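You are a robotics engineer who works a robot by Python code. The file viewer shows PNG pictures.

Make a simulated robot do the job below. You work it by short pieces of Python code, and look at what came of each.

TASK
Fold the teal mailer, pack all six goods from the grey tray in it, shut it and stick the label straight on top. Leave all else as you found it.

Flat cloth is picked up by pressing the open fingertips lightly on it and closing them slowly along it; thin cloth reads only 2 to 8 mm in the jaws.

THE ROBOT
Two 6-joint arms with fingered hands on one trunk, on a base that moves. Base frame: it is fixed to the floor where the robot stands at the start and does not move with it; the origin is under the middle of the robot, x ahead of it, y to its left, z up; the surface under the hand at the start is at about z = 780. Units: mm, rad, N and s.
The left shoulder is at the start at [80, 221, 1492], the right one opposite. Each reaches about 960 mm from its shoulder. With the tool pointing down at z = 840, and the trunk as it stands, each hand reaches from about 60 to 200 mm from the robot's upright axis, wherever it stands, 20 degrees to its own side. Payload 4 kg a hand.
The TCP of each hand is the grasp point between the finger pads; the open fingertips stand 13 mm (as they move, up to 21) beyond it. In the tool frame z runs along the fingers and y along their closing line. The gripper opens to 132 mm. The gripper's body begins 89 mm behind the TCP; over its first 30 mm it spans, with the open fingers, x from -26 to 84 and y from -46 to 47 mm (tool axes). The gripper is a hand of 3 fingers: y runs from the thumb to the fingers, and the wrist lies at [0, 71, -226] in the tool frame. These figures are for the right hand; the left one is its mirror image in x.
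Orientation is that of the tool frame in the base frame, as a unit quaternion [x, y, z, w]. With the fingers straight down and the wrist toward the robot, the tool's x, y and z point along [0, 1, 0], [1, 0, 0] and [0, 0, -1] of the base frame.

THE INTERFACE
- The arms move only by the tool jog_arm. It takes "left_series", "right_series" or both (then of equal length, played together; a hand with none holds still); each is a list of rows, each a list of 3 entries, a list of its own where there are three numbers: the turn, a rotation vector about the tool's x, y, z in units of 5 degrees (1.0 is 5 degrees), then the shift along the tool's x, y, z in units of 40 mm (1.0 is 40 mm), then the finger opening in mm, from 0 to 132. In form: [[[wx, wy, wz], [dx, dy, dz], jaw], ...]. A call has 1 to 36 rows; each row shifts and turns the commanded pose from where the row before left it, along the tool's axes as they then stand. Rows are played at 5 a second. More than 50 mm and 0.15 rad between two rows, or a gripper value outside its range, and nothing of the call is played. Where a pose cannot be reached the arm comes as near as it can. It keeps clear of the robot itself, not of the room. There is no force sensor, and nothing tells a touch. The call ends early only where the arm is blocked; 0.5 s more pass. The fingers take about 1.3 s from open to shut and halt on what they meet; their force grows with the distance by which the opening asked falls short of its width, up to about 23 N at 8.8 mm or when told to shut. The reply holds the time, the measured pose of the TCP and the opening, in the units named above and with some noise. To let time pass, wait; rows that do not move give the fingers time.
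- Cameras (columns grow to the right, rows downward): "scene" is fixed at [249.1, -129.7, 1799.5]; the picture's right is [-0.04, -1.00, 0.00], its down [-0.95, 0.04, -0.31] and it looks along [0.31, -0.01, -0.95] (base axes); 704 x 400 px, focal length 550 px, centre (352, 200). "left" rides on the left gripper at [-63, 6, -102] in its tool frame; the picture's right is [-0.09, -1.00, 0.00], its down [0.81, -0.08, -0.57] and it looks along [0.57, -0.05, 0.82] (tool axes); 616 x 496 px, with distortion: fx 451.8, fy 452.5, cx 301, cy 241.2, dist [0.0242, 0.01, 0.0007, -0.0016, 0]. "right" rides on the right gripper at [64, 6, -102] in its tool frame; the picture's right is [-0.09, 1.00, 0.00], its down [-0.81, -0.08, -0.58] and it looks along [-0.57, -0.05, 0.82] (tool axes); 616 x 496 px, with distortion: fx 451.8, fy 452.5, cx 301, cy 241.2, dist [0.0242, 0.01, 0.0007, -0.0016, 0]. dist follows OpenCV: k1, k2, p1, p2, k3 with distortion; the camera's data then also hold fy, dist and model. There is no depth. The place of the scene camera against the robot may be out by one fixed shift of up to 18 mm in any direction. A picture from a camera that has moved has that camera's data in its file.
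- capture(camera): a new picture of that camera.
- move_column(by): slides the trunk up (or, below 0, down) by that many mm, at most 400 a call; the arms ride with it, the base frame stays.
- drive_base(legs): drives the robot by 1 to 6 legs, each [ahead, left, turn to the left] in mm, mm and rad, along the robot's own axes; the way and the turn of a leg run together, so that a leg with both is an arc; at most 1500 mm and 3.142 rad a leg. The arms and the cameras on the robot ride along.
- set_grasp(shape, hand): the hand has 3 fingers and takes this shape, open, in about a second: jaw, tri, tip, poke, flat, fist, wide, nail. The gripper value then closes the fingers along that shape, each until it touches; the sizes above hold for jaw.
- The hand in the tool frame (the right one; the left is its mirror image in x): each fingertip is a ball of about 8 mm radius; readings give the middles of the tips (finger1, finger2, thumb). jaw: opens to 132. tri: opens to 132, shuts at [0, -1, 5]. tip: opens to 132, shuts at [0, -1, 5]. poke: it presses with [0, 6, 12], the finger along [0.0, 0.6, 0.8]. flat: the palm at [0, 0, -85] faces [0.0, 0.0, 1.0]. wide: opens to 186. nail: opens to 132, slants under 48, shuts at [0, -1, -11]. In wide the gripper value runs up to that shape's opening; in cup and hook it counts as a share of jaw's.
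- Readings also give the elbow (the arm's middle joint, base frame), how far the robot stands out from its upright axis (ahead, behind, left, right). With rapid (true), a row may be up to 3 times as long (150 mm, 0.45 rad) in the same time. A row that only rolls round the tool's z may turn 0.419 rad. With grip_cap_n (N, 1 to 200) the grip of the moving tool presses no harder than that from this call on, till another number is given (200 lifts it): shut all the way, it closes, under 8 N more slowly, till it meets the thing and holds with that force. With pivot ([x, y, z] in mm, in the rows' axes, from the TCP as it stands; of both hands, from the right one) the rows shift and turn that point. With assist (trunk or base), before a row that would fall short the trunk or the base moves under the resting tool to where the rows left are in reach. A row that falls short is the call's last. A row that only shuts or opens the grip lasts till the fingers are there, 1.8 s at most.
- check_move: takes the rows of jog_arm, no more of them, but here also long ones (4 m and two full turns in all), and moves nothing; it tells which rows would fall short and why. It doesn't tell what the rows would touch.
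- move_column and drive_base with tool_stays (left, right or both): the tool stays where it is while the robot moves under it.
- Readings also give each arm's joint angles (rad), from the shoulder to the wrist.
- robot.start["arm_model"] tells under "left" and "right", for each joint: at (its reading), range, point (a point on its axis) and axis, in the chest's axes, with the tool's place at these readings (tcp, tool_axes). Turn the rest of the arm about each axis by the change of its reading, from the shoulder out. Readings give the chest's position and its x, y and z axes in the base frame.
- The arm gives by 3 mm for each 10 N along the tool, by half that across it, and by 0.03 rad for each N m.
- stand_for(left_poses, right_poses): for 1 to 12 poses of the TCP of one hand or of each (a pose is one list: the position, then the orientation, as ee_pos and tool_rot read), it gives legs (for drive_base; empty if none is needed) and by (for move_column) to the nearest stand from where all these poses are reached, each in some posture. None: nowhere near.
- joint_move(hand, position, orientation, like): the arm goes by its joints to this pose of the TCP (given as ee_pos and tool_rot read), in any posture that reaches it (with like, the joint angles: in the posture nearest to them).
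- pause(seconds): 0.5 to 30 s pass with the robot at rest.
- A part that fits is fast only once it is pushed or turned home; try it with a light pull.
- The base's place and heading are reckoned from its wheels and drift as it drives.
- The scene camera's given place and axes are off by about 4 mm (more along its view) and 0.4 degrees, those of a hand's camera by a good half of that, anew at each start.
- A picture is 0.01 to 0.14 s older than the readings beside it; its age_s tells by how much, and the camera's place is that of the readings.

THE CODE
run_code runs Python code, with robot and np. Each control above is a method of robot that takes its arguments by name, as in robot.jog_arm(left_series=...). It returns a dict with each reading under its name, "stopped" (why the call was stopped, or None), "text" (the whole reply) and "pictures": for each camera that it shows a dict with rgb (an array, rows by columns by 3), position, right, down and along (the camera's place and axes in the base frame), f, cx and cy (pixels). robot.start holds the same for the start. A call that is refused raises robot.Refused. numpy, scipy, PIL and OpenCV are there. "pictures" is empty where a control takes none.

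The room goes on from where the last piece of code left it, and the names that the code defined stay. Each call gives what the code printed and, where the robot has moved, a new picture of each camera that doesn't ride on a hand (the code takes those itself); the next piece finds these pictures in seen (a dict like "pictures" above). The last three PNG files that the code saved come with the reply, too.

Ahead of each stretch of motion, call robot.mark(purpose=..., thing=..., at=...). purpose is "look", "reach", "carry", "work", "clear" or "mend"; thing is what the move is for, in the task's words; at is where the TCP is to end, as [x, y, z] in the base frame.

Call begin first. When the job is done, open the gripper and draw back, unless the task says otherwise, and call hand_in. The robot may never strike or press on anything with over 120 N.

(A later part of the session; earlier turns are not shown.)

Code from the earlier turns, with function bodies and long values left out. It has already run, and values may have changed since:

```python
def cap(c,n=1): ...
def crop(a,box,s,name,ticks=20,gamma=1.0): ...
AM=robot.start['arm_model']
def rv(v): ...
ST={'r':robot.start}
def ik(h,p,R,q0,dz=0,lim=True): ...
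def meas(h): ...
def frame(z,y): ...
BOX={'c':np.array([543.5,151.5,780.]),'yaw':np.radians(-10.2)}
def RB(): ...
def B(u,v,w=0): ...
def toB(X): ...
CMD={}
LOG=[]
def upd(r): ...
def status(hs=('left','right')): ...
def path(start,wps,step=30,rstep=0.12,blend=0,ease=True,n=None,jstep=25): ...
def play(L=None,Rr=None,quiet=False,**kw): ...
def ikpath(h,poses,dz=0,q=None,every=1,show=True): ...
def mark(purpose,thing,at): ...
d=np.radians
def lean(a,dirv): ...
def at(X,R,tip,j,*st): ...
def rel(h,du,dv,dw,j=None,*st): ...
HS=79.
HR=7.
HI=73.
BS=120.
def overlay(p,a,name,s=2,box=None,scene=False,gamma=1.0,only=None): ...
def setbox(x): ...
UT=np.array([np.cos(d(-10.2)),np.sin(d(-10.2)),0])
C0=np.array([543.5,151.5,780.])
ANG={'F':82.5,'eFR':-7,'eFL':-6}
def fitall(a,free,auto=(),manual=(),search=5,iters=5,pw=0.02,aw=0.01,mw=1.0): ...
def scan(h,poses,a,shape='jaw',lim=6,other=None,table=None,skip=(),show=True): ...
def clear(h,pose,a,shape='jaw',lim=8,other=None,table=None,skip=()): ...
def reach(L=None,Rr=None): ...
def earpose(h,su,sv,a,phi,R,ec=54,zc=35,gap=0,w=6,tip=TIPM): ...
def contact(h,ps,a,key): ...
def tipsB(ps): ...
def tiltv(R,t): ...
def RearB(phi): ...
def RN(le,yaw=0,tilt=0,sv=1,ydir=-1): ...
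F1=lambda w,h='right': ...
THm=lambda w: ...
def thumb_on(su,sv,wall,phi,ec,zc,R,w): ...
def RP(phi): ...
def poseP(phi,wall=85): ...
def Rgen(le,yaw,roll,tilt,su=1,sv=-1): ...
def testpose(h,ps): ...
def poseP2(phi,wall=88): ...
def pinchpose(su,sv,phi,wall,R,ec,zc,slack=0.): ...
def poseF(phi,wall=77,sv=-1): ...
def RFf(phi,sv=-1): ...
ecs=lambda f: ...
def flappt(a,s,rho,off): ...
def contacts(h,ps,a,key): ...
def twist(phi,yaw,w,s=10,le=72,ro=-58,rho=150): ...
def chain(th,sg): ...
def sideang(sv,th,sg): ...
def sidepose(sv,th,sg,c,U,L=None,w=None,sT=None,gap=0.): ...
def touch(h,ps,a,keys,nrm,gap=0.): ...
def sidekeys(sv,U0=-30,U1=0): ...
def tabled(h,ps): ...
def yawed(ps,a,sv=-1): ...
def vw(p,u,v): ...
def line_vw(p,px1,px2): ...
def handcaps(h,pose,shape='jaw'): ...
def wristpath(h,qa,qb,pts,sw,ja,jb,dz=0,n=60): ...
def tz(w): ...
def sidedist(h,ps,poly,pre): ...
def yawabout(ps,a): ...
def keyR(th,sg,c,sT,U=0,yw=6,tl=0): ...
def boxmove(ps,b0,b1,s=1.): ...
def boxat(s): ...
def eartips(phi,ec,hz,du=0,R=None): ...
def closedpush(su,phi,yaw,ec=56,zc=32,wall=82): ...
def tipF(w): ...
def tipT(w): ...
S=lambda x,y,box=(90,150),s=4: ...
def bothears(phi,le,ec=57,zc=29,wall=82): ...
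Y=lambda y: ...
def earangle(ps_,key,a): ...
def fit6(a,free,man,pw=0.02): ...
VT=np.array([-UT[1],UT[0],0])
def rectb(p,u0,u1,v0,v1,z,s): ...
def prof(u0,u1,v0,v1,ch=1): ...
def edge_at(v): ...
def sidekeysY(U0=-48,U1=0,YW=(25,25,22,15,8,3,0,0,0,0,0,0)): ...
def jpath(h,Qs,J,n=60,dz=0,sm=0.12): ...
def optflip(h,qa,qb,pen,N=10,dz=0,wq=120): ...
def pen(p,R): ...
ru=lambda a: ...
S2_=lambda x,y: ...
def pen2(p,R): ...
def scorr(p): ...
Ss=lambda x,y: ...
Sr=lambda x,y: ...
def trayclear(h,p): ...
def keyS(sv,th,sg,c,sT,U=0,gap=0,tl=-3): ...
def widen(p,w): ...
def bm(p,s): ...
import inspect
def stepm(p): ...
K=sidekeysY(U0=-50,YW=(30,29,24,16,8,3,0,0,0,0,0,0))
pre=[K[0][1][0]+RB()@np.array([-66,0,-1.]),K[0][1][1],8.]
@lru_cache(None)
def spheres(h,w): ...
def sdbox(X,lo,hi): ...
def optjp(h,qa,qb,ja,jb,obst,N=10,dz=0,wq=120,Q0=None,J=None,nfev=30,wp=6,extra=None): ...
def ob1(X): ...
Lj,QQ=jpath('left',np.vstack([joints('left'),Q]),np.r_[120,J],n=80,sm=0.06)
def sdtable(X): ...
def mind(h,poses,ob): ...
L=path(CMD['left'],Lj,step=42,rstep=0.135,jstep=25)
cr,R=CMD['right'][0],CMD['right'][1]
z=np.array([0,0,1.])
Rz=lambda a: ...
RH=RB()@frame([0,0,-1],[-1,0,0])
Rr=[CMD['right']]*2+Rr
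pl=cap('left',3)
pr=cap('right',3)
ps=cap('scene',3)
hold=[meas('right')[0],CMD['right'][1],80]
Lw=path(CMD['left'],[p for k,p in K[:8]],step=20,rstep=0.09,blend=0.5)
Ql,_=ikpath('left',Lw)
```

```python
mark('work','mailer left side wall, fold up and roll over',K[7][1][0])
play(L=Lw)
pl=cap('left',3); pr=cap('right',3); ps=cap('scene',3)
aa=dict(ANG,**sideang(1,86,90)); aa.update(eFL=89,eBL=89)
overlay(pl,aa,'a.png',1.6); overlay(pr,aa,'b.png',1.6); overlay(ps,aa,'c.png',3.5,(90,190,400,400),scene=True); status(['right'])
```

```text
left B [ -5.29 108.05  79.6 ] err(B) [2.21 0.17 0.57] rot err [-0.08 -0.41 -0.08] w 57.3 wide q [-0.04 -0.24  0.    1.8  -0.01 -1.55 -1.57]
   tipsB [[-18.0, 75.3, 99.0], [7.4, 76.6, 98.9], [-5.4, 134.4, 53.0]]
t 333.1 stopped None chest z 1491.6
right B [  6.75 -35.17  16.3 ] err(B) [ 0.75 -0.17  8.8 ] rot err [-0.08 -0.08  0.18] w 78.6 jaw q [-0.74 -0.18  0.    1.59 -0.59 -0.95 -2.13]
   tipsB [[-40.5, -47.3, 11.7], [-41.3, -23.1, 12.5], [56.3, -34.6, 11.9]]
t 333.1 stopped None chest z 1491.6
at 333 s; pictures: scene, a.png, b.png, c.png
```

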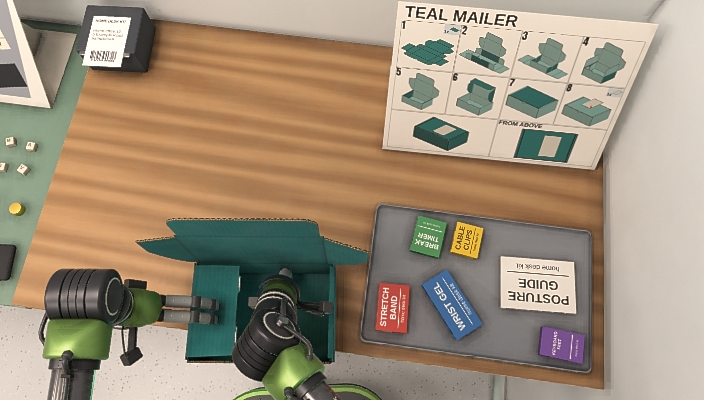

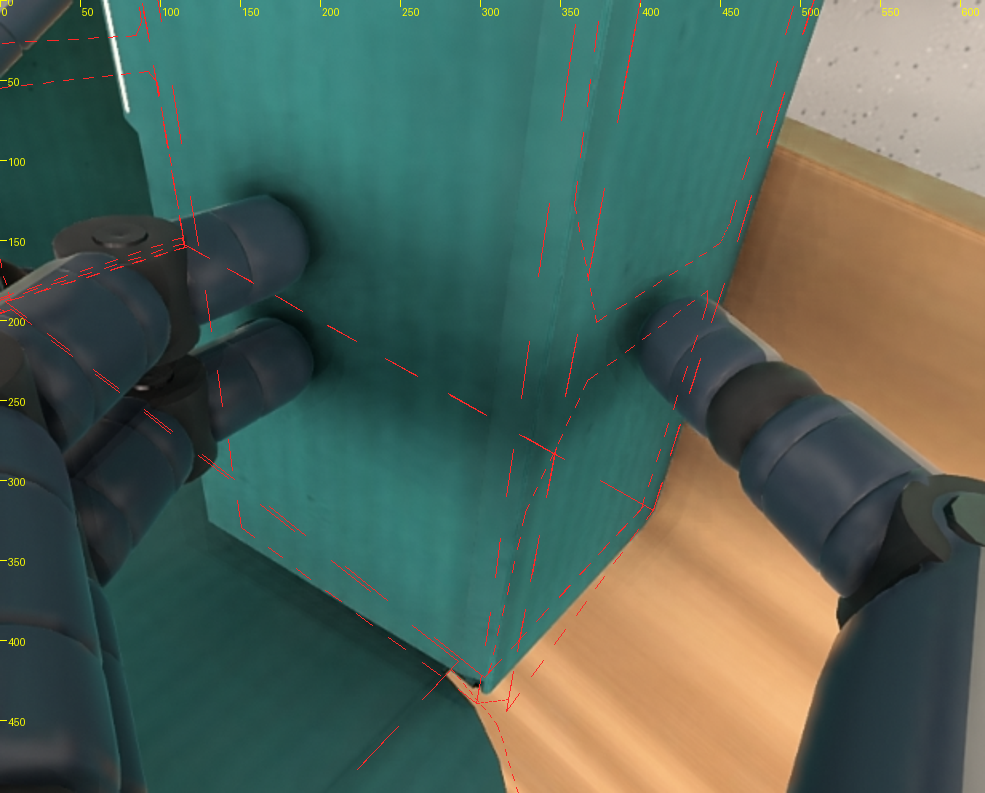

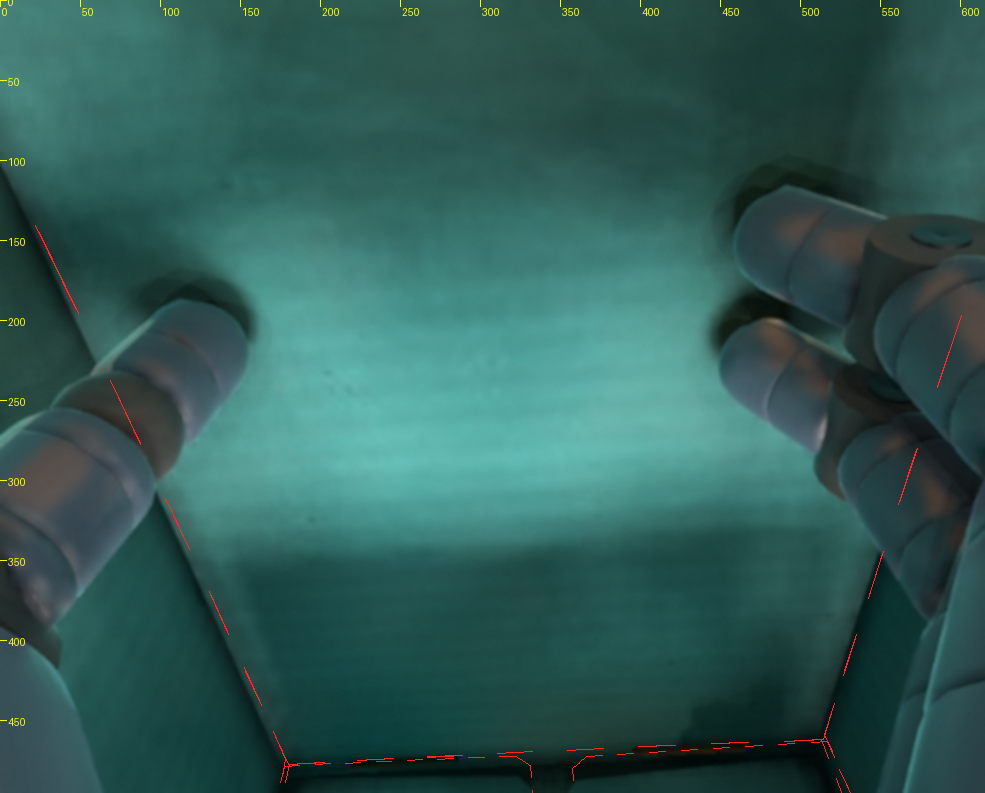

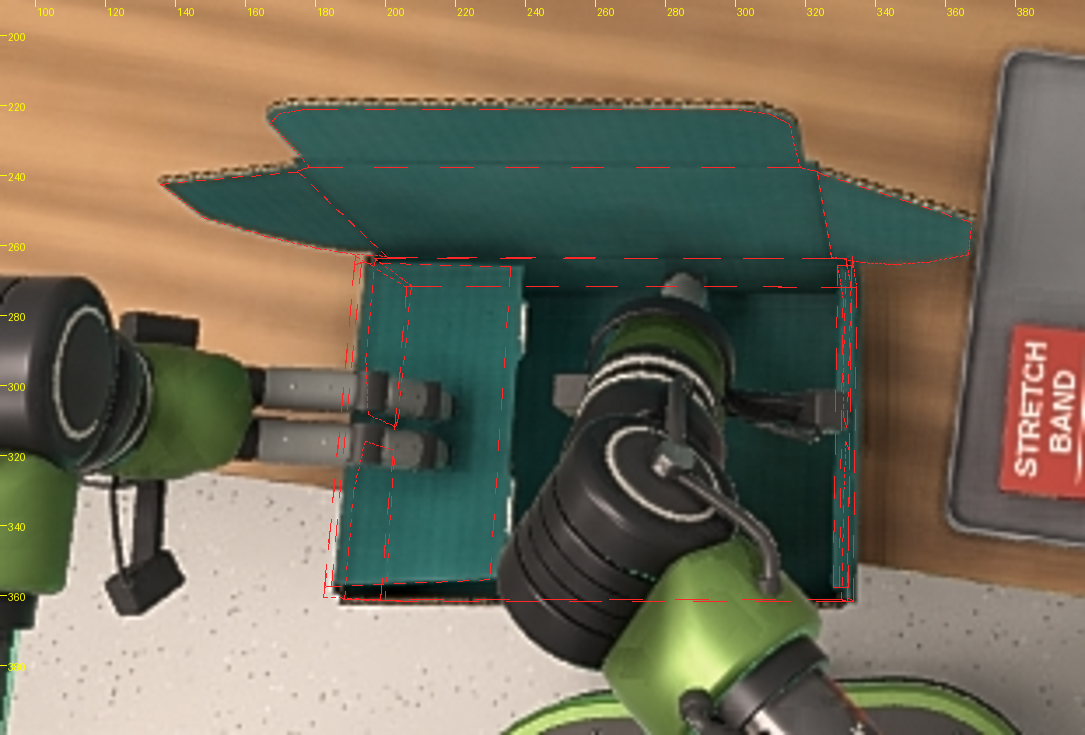

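```python
x0=[BOX['c'][0],BOX['c'][1]-0.6,np.degrees(BOX['yaw'])]
x,a2=fitall(aa,['sL','rL','iL'],auto=[(ps,True,['iL','lid','dL','dR','tuck'])],search=4,aw=0.02)
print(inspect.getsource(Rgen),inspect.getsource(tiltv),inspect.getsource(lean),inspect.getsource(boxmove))
TT=np.array([0.5,-69.6,3.8])
def allik(h,p,R,dz=0,n=14,seed=0):
    rs=np.random.RandomState(seed); rng=np.array(AM[h]['range']); out=[]
    for i in range(n):
        q0=rng[:,0]+rs.rand(7)*(rng[:,1]-rng[:,0]); q0[:4]=[rs.uniform(-.8,.8),rs.uniform(-.3,.5),0,rs.uniform(.8,1.8)]
        q,e=ik(h,p,R,q0,dz)
        if e<0.5 and not any(np.abs(q-o).max()<0.05 for o in out): out.append(q)
    return out
for bx in ([400,12,-3],[410,20,-3],[420,30,-10],[430,50,-10],[430,20,0],[430,10,5],[450,20,-5]):
    setbox(bx); print(bx,[round(edge_at(v)) for v in(-114,114)])
    pin=keyS(1,90,180,51,28); print('  L',[np.round(q,2).tolist() for q in allik('left',pin[0],pin[1],n=6)])
    for yw in (20,10):
        Rp=Rz(yw)@RN(51,sv=1); pp=at(B(-48,113.5,90),Rp,TT,120)
        print('  R',yw,[np.round(q,2).tolist() for q in allik('right',pp[0],pp[1],n=8)])
setbox(x0)
```

```text
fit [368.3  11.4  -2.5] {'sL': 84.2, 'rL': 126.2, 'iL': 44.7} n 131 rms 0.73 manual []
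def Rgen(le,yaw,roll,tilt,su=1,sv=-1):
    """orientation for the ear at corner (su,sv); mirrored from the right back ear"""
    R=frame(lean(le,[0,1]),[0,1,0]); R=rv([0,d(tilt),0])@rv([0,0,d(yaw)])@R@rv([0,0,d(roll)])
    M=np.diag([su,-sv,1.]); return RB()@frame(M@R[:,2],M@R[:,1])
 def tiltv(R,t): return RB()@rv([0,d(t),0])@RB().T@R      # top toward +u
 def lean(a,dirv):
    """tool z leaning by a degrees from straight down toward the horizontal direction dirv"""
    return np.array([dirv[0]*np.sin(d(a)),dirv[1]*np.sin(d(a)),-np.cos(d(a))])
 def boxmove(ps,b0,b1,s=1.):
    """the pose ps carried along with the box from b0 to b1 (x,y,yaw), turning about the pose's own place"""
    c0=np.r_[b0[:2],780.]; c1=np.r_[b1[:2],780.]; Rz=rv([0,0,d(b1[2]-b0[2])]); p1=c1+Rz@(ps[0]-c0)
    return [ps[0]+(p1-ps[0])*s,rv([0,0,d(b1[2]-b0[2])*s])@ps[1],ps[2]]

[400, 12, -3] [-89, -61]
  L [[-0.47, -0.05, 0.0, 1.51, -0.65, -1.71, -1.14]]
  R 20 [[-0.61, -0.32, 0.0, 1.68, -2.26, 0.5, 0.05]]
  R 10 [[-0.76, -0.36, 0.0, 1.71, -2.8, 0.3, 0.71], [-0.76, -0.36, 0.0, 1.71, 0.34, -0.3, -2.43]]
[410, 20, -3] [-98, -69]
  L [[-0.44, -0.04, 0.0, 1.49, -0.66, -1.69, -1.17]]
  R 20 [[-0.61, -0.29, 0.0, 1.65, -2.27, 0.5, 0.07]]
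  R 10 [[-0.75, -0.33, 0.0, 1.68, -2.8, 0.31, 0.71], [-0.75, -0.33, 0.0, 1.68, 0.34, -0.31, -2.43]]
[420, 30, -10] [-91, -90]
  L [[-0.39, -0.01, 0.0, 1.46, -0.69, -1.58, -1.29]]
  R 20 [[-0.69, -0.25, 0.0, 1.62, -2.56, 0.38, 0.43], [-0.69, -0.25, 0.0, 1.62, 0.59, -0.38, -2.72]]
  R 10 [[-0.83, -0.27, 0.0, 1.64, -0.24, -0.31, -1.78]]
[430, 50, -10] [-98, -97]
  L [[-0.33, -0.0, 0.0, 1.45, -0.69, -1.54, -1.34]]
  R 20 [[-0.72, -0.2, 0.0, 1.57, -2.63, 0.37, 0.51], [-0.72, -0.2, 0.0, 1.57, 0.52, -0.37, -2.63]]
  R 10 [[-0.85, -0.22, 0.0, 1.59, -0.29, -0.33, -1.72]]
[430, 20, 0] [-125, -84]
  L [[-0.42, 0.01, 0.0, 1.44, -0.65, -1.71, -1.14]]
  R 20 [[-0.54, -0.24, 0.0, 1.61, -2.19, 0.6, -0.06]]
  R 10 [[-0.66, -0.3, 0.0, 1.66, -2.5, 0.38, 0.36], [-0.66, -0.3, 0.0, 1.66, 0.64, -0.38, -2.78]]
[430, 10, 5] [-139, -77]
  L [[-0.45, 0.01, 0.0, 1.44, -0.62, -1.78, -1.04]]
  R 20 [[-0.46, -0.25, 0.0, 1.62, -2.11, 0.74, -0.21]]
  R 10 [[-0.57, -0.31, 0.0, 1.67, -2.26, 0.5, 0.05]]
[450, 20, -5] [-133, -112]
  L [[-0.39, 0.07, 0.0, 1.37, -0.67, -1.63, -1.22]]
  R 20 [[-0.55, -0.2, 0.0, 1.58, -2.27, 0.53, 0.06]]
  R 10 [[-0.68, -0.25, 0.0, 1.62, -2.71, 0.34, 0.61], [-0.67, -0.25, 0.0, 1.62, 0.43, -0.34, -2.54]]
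at 333 s; pictures: none, as the robot has not moved
```

```python
k140=keyS(1,89,140,46,37.5,tl=0)
Lw=path(CMD['left'],[K[8][1],K[9][1],k140],step=14,rstep=0.075,blend=0.5,jstep=5)
print(len(Lw),clear('left',k140,dict(ANG,**sideang(1,89,140)),lim=6,other=('right',hold)))
mark('work','mailer left side wall, roll inner panel down',k140[0])
play(L=Lw)
pl=cap('left',3); pr=cap('right',3); ps=cap('scene',3)
aa=dict(ANG,**sideang(1,89,140)); aa.update(eFL=89,eBL=89)
overlay(pl,aa,'a.png',1.6); overlay(pr,aa,'b.png',1.6); overlay(ps,aa,'c.png',3.5,(90,190,400,400),scene=True); status(['right'])
```

```text
7 [(-0.0, 'f1d', 'iL'), (-0.0, 'f2d', 'iL'), (0.1, 'thd', 'sL'), (0.6, 'thd', 'eBL'), (2.0, 'thd', 'eFL')]
left B [  1.24 105.32  52.3 ] err(B) [1.24 0.25 0.76] rot err [-0.07 -0.21  0.17] w 41.0 wide q [-0.35 -0.18  0.    1.72 -0.39 -1.67 -1.28]
   tipsB [[-10.9, 77.7, 56.0], [13.6, 78.1, 56.2], [1.1, 130.5, 41.9]]
t 335.2 stopped None chest z 1491.6
right B [  6.74 -35.07  16.3 ] err(B) [ 0.74 -0.07  8.8 ] rot err [-0.08 -0.08  0.18] w 78.7 jaw q [-0.74 -0.18  0.    1.59 -0.59 -0.95 -2.13]
   tipsB [[-40.5, -47.2, 11.7], [-41.0, -22.8, 10.3], [56.2, -34.5, 11.9]]
t 335.2 stopped None chest z 1491.6
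at 335 s; pictures: scene, a.png, b.png, c.png
```

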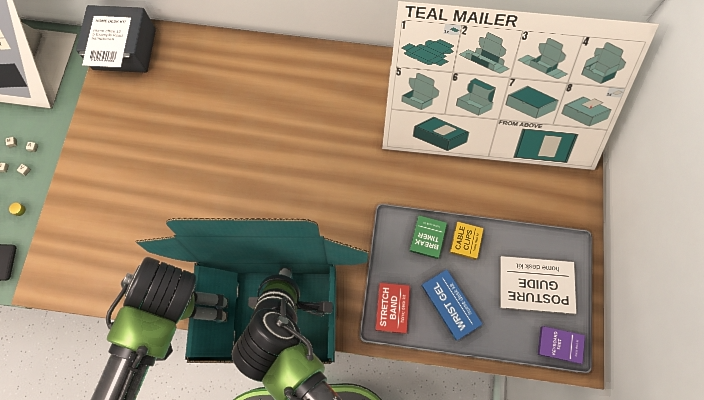

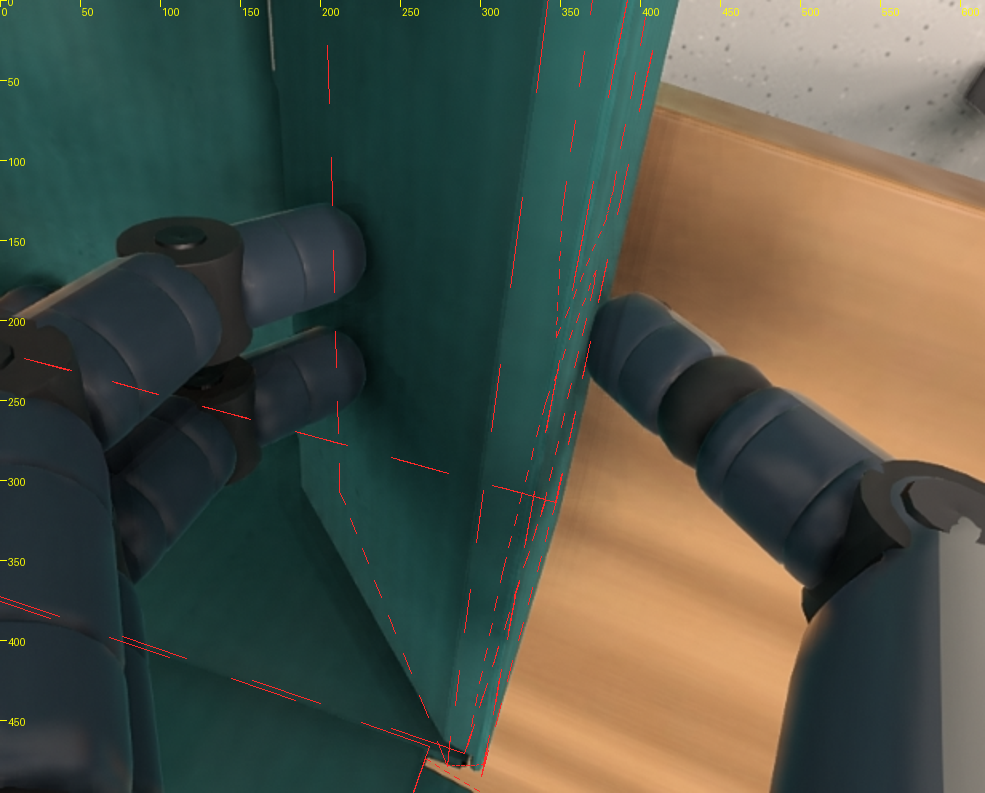

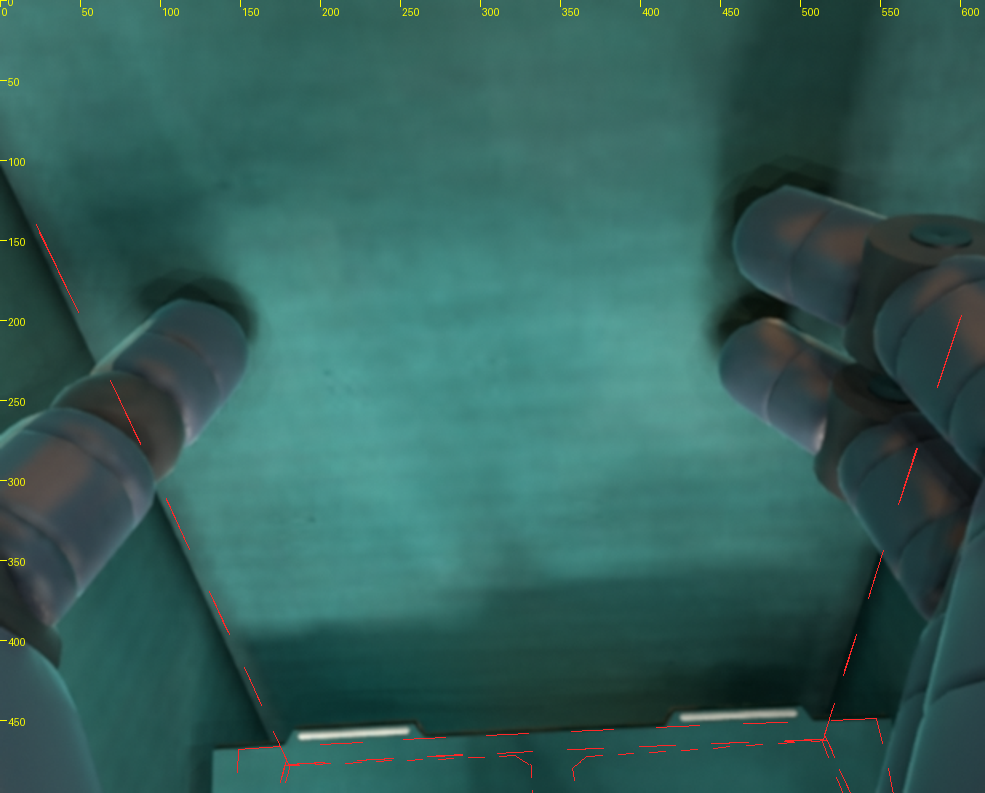

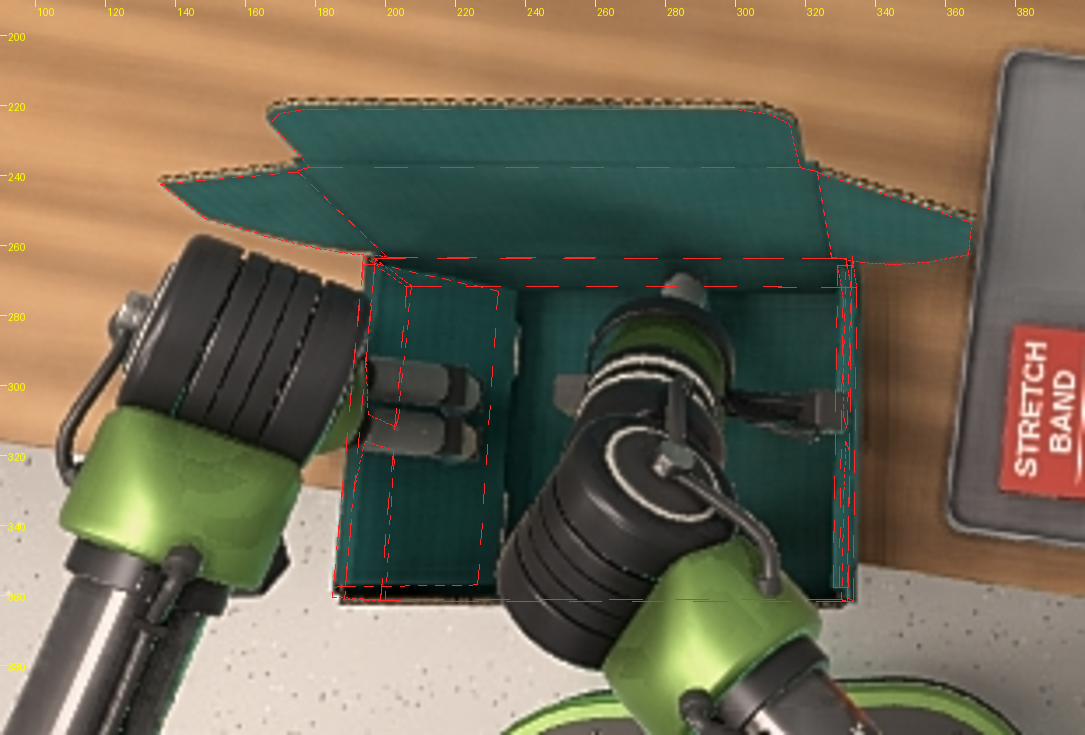

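```python
k155=keyS(1,90,157,47,33,tl=-1.5); k170=keyS(1,90,170,49,30); k180=keyS(1,90,180,51,28)
print([ (toB(k[0]),round(k[2],1)) for k in (k155,k170,k180)])
Lw=path(CMD['left'],[k155,k170,k180],step=8,rstep=0.055,blend=0.5,jstep=4)
Jw=[p[2] for p in Lw]; Jw=Jw[2:]+[4,0]
Lw=[[p[0],p[1],j] for p,j in zip(Lw,Jw)]
print(np.round(Jw,1))
Rr=path(CMD['right'],[[B(5,-37,55),RH,80],[B(-6,-40,118),Rz(3)@RN(16,sv=1),90],[B(-55,-15,130),Rz(10)@RN(38,sv=1),110]],step=28,rstep=0.1,blend=0.7)
print(len(Lw),len(Rr))
aa=dict(ANG,**sideang(1,90,150))
scan('right',Rr,aa,lim=14,other=('left',Lw),skip=('base',)); ikpath('right',Rr); ikpath('left',Lw); print(reach(Lw,Rr))
```

```text
[(array([ -0.  , 108.49,  43.39]), np.float64(27.5)), (array([ -0.  , 112.61,  38.01]), np.float64(17.8)), (array([  0.  , 116.35,  34.5 ]), np.float64(9.3))]
[29.2 25.6 22.  18.3 14.7 11.1  9.3  4.   0. ]
9 10
right near: [(6.8, 0, 'thp', 'B'), (8.2, 1, 'thp', 'lid'), (8.8, 0, 'thm', 'B'), (10.2, 1, 'thm', 'lid'), (12.6, 0, 'thd', 'B'), (13.5, 1, 'wrist', 'Owrist'), (33.7, 2, 'neck', 'Owrist')]
right ik err max 0.0 at 9 min [-0.73 -0.48  0.    1.59 -0.58 -1.03 -2.88] max [-0.38 -0.18  0.    2.02  0.48 -0.7  -2.14] end [-0.38 -0.48  0.    2.    0.48 -0.7  -2.88]
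left ik err max 0.0 at 7 min [-0.52 -0.17  0.    1.58 -0.64 -1.74 -1.27] max [-0.36 -0.13  0.    1.7  -0.41 -1.67 -1.1 ] end [-0.52 -0.13  0.    1.58 -0.64 -1.74 -1.1 ]
True
at 335 s; pictures: scene
```

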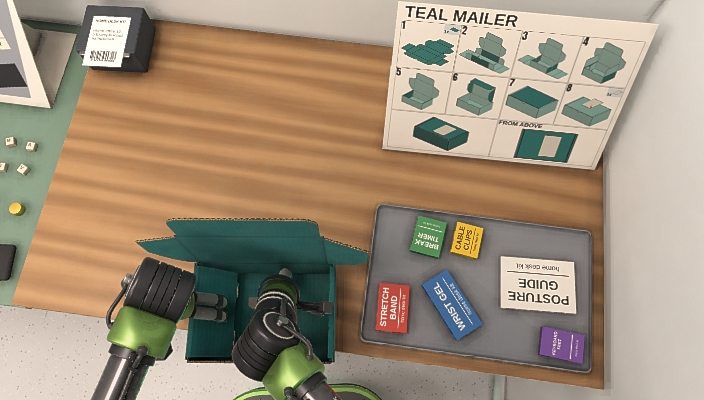

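```python
Rr=path(CMD['right'],[[B(5,-40,55),RN(5,sv=1),80],[B(-6,-40,118),RN(18,sv=1),90],[B(-40,-15,132),Rz(3)@RN(36,sv=1),110]],step=28,rstep=0.1,blend=0.7)
Lw2=[CMD['left']]+Lw
scan('right',Rr,aa,lim=14,other=('left',Lw2),skip=('base',)); ikpath('right',Rr)
mark('work','mailer left side wall, close the double wall',k180[0])
play(Lw2,Rr)
pl=cap('left',3); pr=cap('right',3); ps=cap('scene',3)
aa=dict(ANG,**sideang(1,90,180)); aa.update(eFL=89,eBL=89)
overlay(pl,aa,'a.png',1.6); overlay(pr,aa,'b.png',1.6); overlay(ps,aa,'c.png',3.5,(90,190,400,400),scene=True)
```

```text
right near: [(6.8, 0, 'thp', 'B'), (8.0, 1, 'thp', 'lid'), (8.8, 0, 'thm', 'B'), (10.0, 1, 'thm', 'lid'), (12.6, 0, 'thd', 'B')]
right ik err max 0.0 at 7 min [-0.71 -0.48  0.    1.6  -0.56 -0.95 -2.58] max [-0.45 -0.19  0.    2.02  0.22 -0.66 -2.15] end [-0.45 -0.48  0.    2.02  0.22 -0.66 -2.58]
left B [  3.79 115.84  40.7 ] err(B) [ 3.79 -0.51  6.2 ] rot err [-0.27 -0.33  0.04] w 26.4 wide q [-0.52 -0.14  0.    1.61 -0.64 -1.75 -1.1 ]
   tipsB [[-7.9, 97.8, 37.3], [15.6, 97.5, 38.8], [4.0, 133.5, 38.7]]
right B [-42.84 -15.47 133.2 ] err(B) [-2.84 -0.47  1.2 ] rot err [-0.06 -0.33 -0.06] w 109.6 jaw q [-0.46 -0.5   0.    2.04  0.21 -0.65 -2.56]
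   tipsB [[-105.5, -25.8, 122.2], [-106.2, -6.4, 135.2], [20.6, -9.7, 129.9]]
t 338.6 stopped None chest z 1492.4
at 339 s; pictures: scene, a.png, b.png, c.png
```

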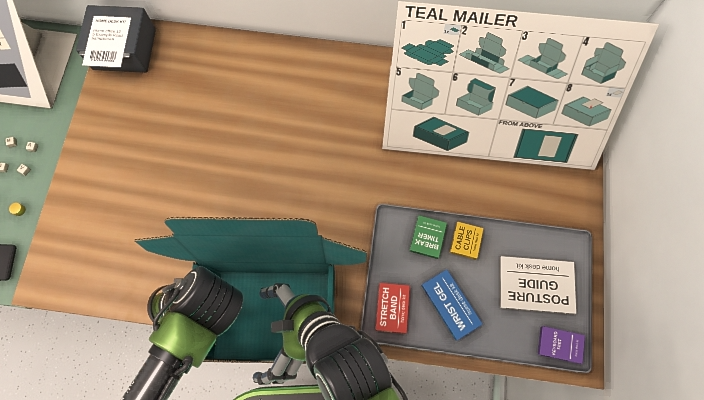

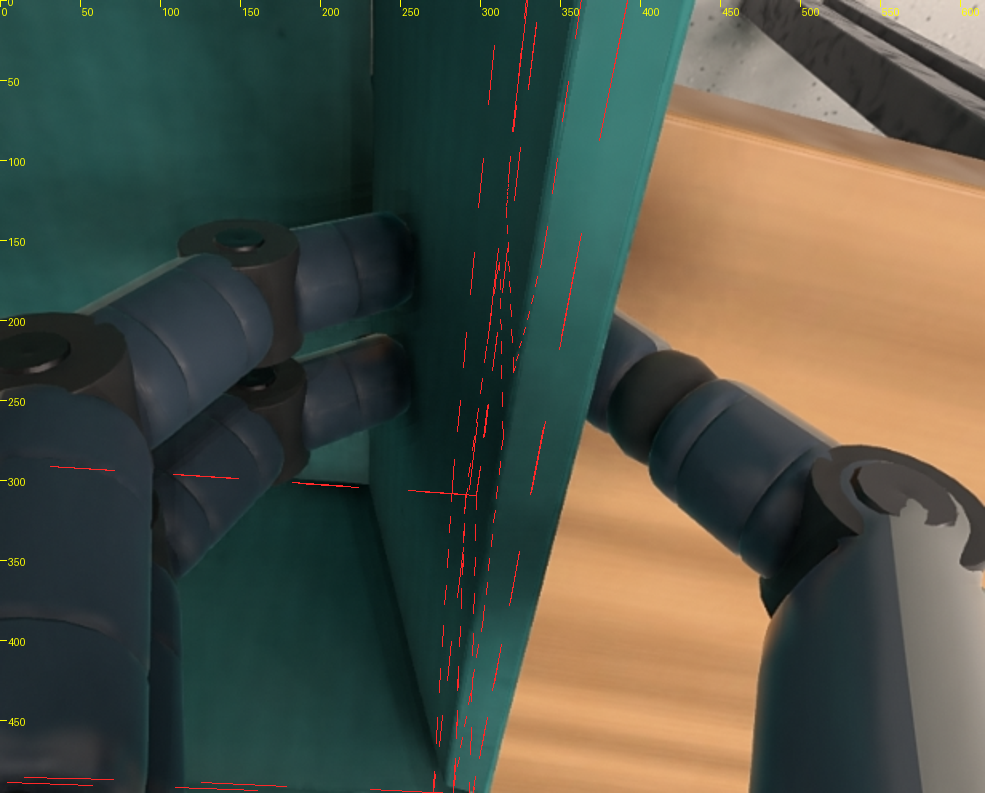

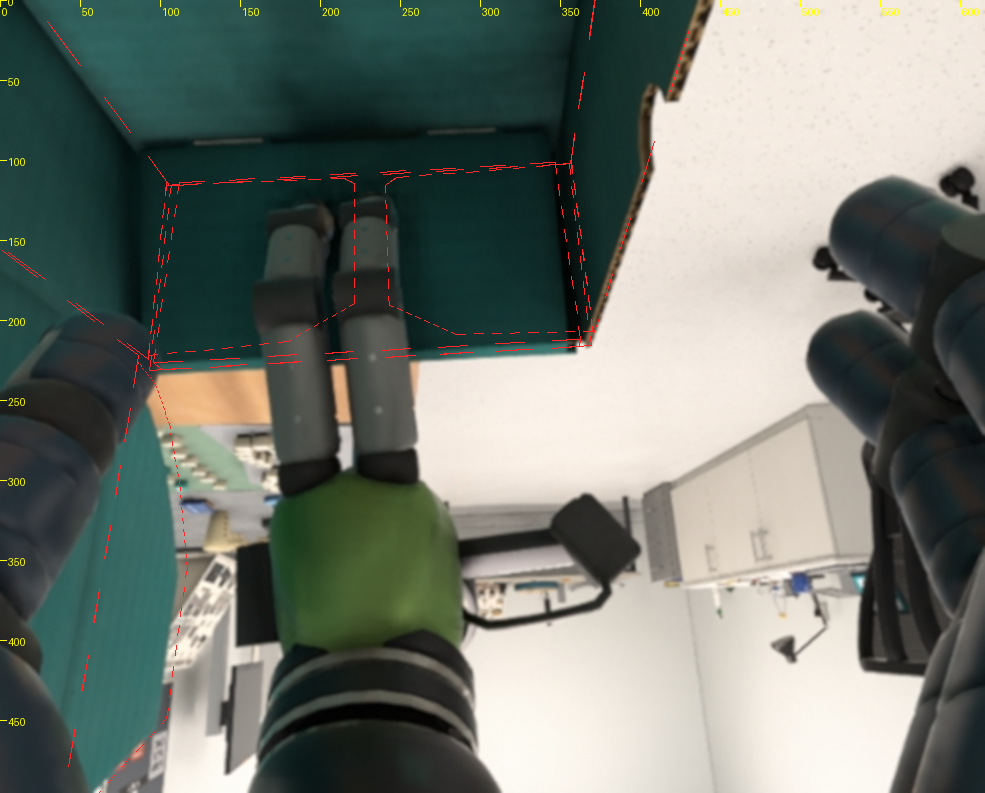

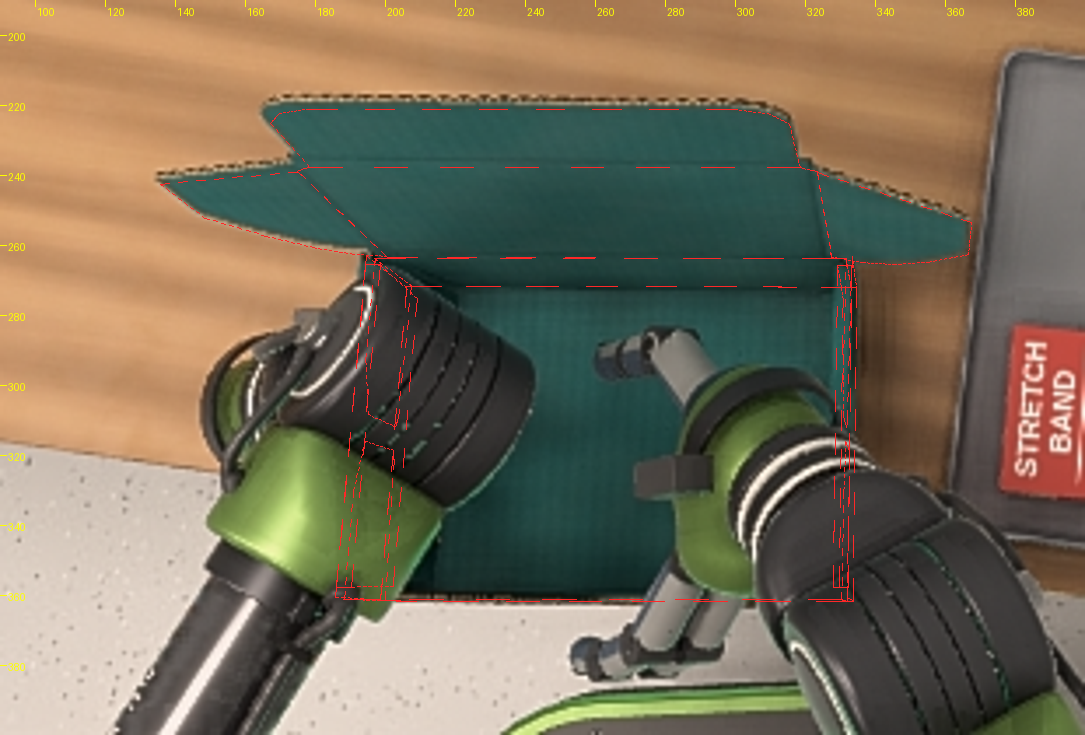

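```python
w=rel('left',0,0,7.5,0); mark('work','mailer left side wall, close the double wall',w[0])
play(L=path(CMD['left'],[w],step=4,ease=False)+[w]*3)
pl=cap('left',3); pr=cap('right',3)
crop(pl,(150,0,480,496),1.8,'a.png'); crop(pr,(60,40,420,260),3,'b.png',gamma=0.7)
```

```text
left B [  2.15 116.77  40.5 ] err(B) [ 2.15  0.42 -1.5 ] rot err [-0.28  0.01  0.03] w 25.7 wide q [-0.52 -0.14  0.    1.62 -0.64 -1.76 -1.1 ]
   tipsB [[-10.3, 99.6, 37.2], [14.4, 99.4, 37.7], [2.3, 134.5, 38.5]]
t 340.3 stopped None chest z 1492.5
at 340 s; pictures: scene, a.png, b.png
```

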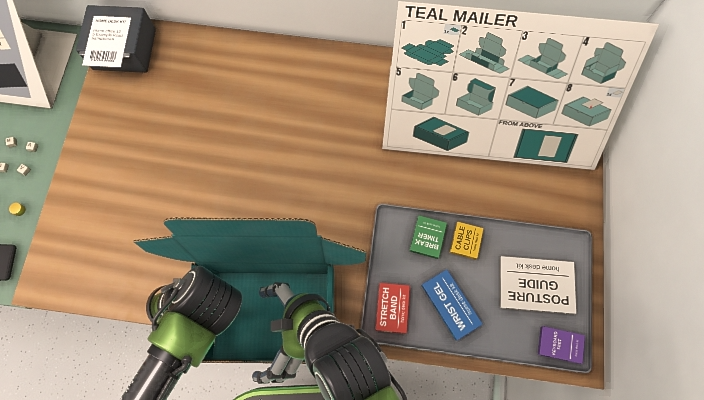

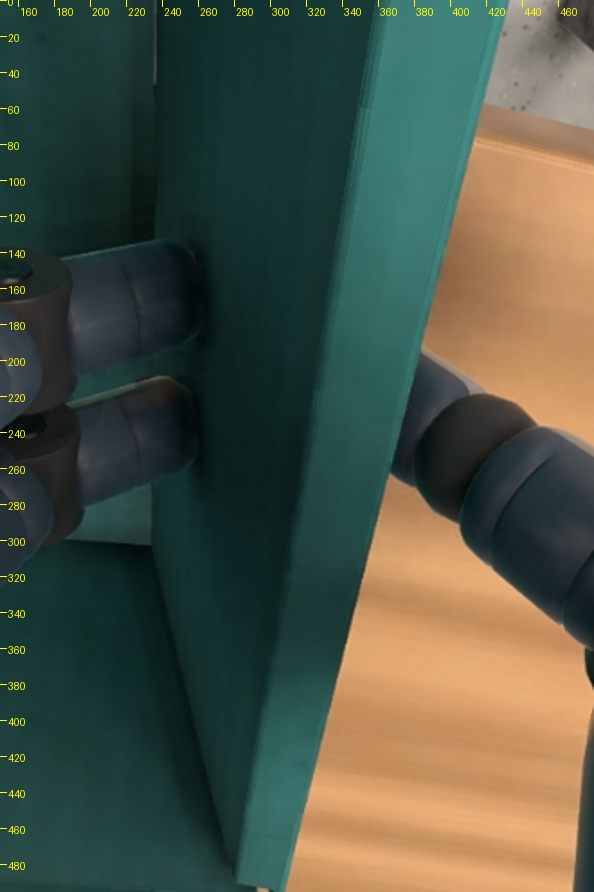

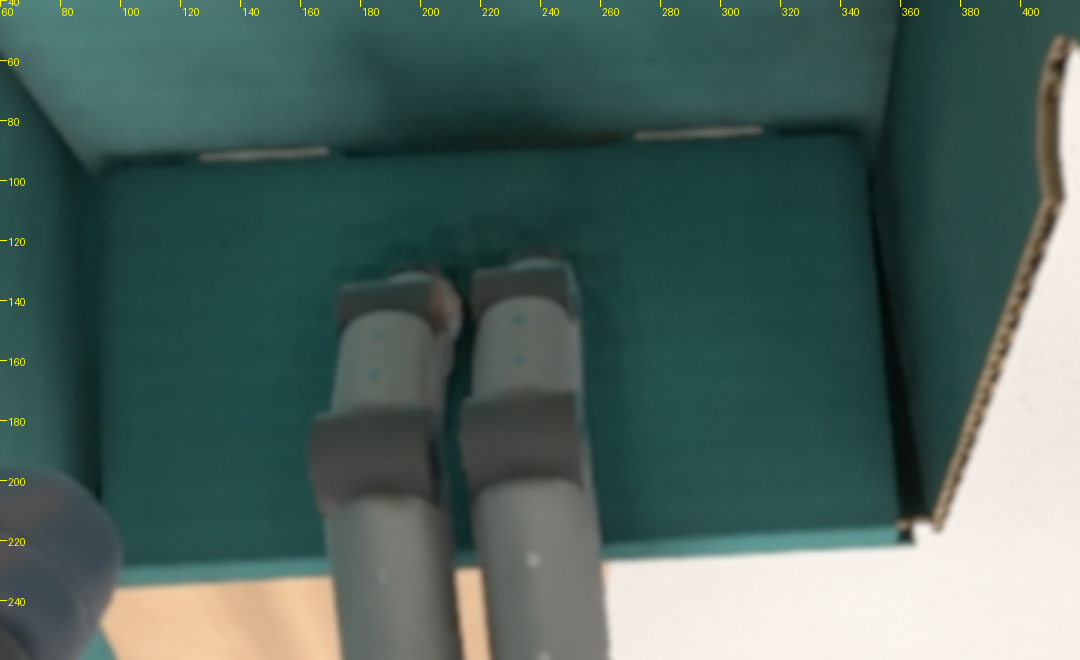

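```python
r=upd(robot.pause(seconds=1.2)); status(['left']); print(r['left_fingertips'])
pl=cap('left',3); pr=cap('right',3); ps=cap('scene',3)
print(BS,HS,HR,HI)
crop(pl,(150,0,480,496),1.8,'a.png'); crop(pr,(60,40,420,260),3,'b.png',gamma=0.7)
```

```text
left B [  1.85 116.66  40.5 ] err(B) [ 1.85  0.31 -1.5 ] rot err [-0.28  0.01  0.03] w 25.7 wide q [-0.52 -0.14  0.    1.62 -0.64 -1.76 -1.1 ]
   tipsB [[-10.6, 99.5, 37.2], [14.1, 99.3, 37.7], [2.0, 134.4, 38.5]]
t 341.5 stopped None chest z 1492.5
[[-12.6, 17.1, 2.7], [12.1, 17.4, 3.5], [0.1, -17.7, 1.9]]
120.0 79.0 7.0 73.0
at 341 s; pictures: scene, a.png, b.png
```

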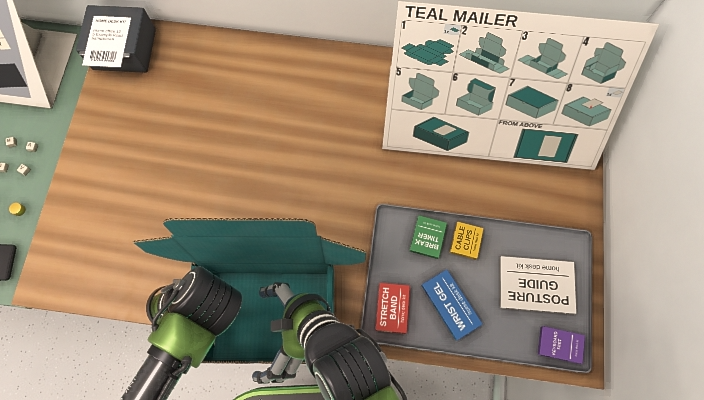

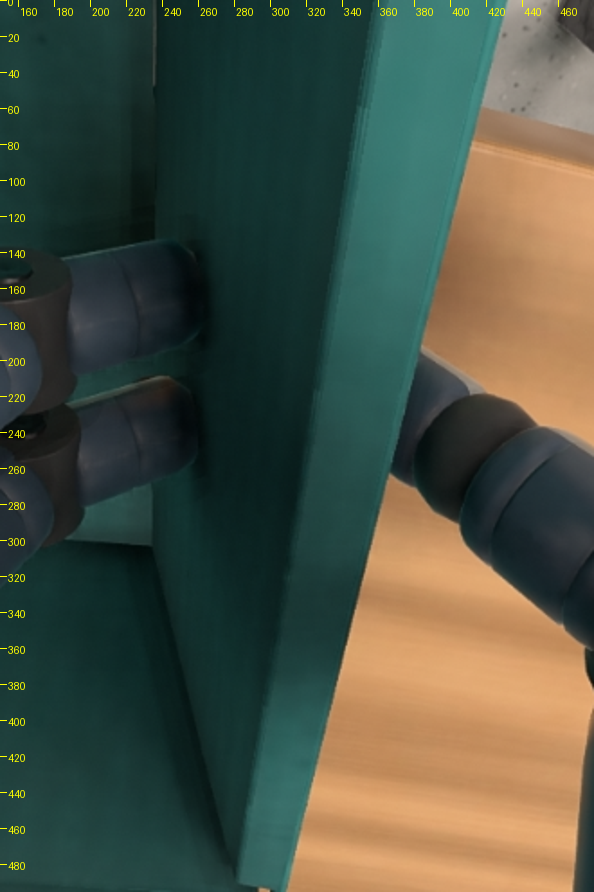

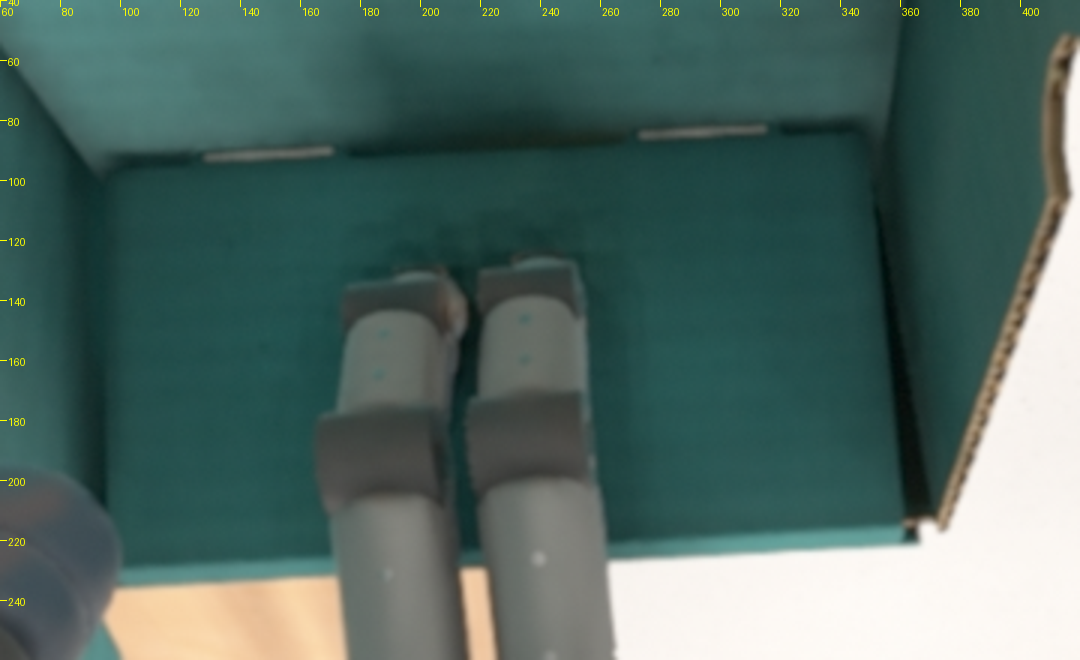

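```python
c=CMD['left']
w1=rel('left',0,-7,-1,32); mark('mend','mailer left side wall, free the tabs and close again',c[0])
Lw=[rel('left',0,-2,0,26),rel('left',0,-6,-1,32),w1,w1]
Lw+=[rel('left',0,dv,dw,j) for dv,dw,j in ((-7,-1,22),(-5.5,-0.6,12),(-3.5,-0.2,0),(-1.5,0.2,0),(0.5,0.5,0),(1.5,0.5,0),(1.5,0.5,0),(1.5,0.5,0))]
play(L=Lw)
pl=cap('left',3); pr=cap('right',3); print(ST['r']['left_fingertips'])
crop(pl,(150,0,480,496),1.8,'a.png'); crop(pr,(60,40,420,260),3,'b.png',gamma=0.7)
```

```text
left B [  0.68 118.41  40.6 ] err(B) [ 0.68  0.56 -1.9 ] rot err [-0.17  0.01  0.04] w 25.1 wide q [-0.52 -0.15  0.    1.63 -0.64 -1.76 -1.11]
   tipsB [[-10.9, 102.0, 36.1], [13.0, 101.0, 37.8], [0.9, 136.1, 38.7]]
t 344.3 stopped None chest z 1492.5
[[-11.8, 16.4, 3.9], [12.1, 17.4, 3.5], [0.1, -17.7, 1.9]]
at 344 s; pictures: scene, a.png, b.png
```

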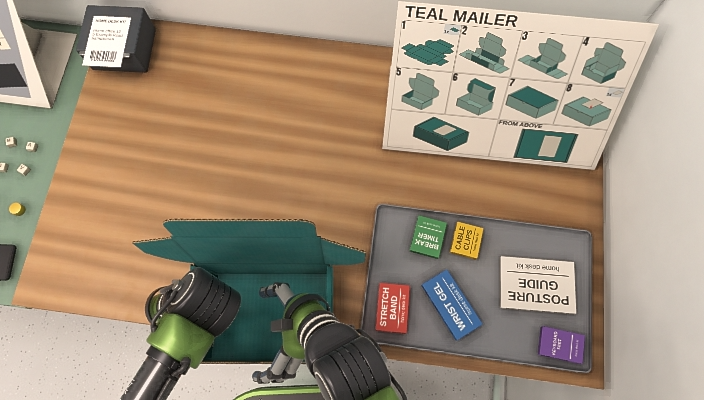

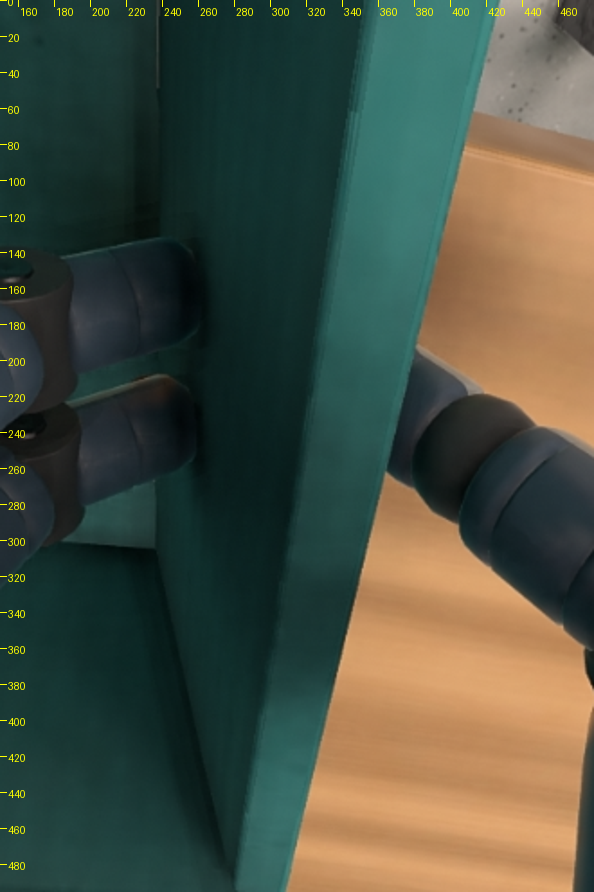

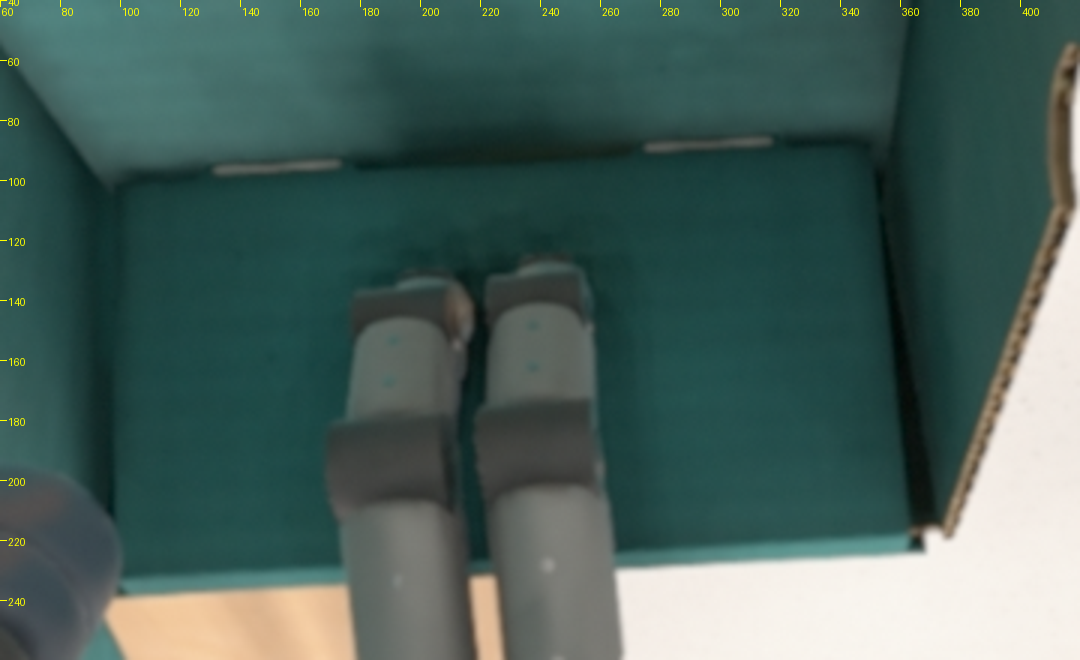

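```python
pl=cap('left',6); pr=cap('right',6); ps=cap('scene',4)
crop(pr,(80,70,200,130),8,'a.png',10,gamma=0.55); crop(pr,(290,60,400,240),5.5,'b.png',10,gamma=0.55); crop(pl,(200,0,440,130),4.5,'c.png',10,gamma=0.6)
for t in LOG[-8:]: print([l for l in t.split('\n') if l.startswith('left_w') or l.startswith('t:') or 'note' in l.lower() or 'grip' in l.lower()])
print(LOG[-1])
```

```text
['t: 319.1', 'left_width: 121.1']
['t: 320.6', 'left_width: 121.1']
['t: 328.0', 'left_width: 9.2']
['t: 333.1', 'left_width: 57.3']
['t: 335.2', 'left_width: 41.0']
['t: 338.6', 'left_width: 26.4']
['t: 340.3', 'left_width: 25.7']
['t: 344.3', 'left_width: 25.1']
t: 344.3
left_ee_pos: [373.3, 130.8, 820.6]
left_tool_rot: [0.999, -0.021, 0.026, 0.002]
left_width: 25.1
left_shape: wide
left_fingertips: [[-11.8, 16.4, 3.9], [12.1, 17.4, 3.5], [0.1, -17.7, 1.9]]
left_joint angles: [-0.52, -0.147, 0.0, 1.628, -0.641, -1.761, -1.108]
left_elbow: [62.0, 231.4, 1112.3]
right_ee_pos: [326.1, -0.7, 911.1]
right_tool_rot: [0.676, -0.669, -0.218, -0.219]
right_width: 109.6
right_shape: jaw
right_fingertips: [[12.0, 63.2, 4.5], [-11.4, 62.8, 5.3], [0.1, -63.6, 4.5]]
right_joint angles: [-0.461, -0.497, 0.0, 2.035, 0.204, -0.649, -2.559]
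right_elbow: [-50.2, -282.9, 1144.3]
left joints allow a turn about the tool's z of: [1.745, -0.524]
trunk travel left (down, up): [-744.0, 96.0]
robot x, y, heading: [2.0, -1.8, -0.002]
stands out: [416.0, 290.0, 318.0, 355.0]
chest position: [-0.1, -0.5, 1492.5]
chest axes: [[1.0, 0.0, -0.0008], [0.0, 1.0, 0.0002], [0.0008, -0.0002, 1.0]]
at 344 s; pictures: a.png, b.png, c.png
```

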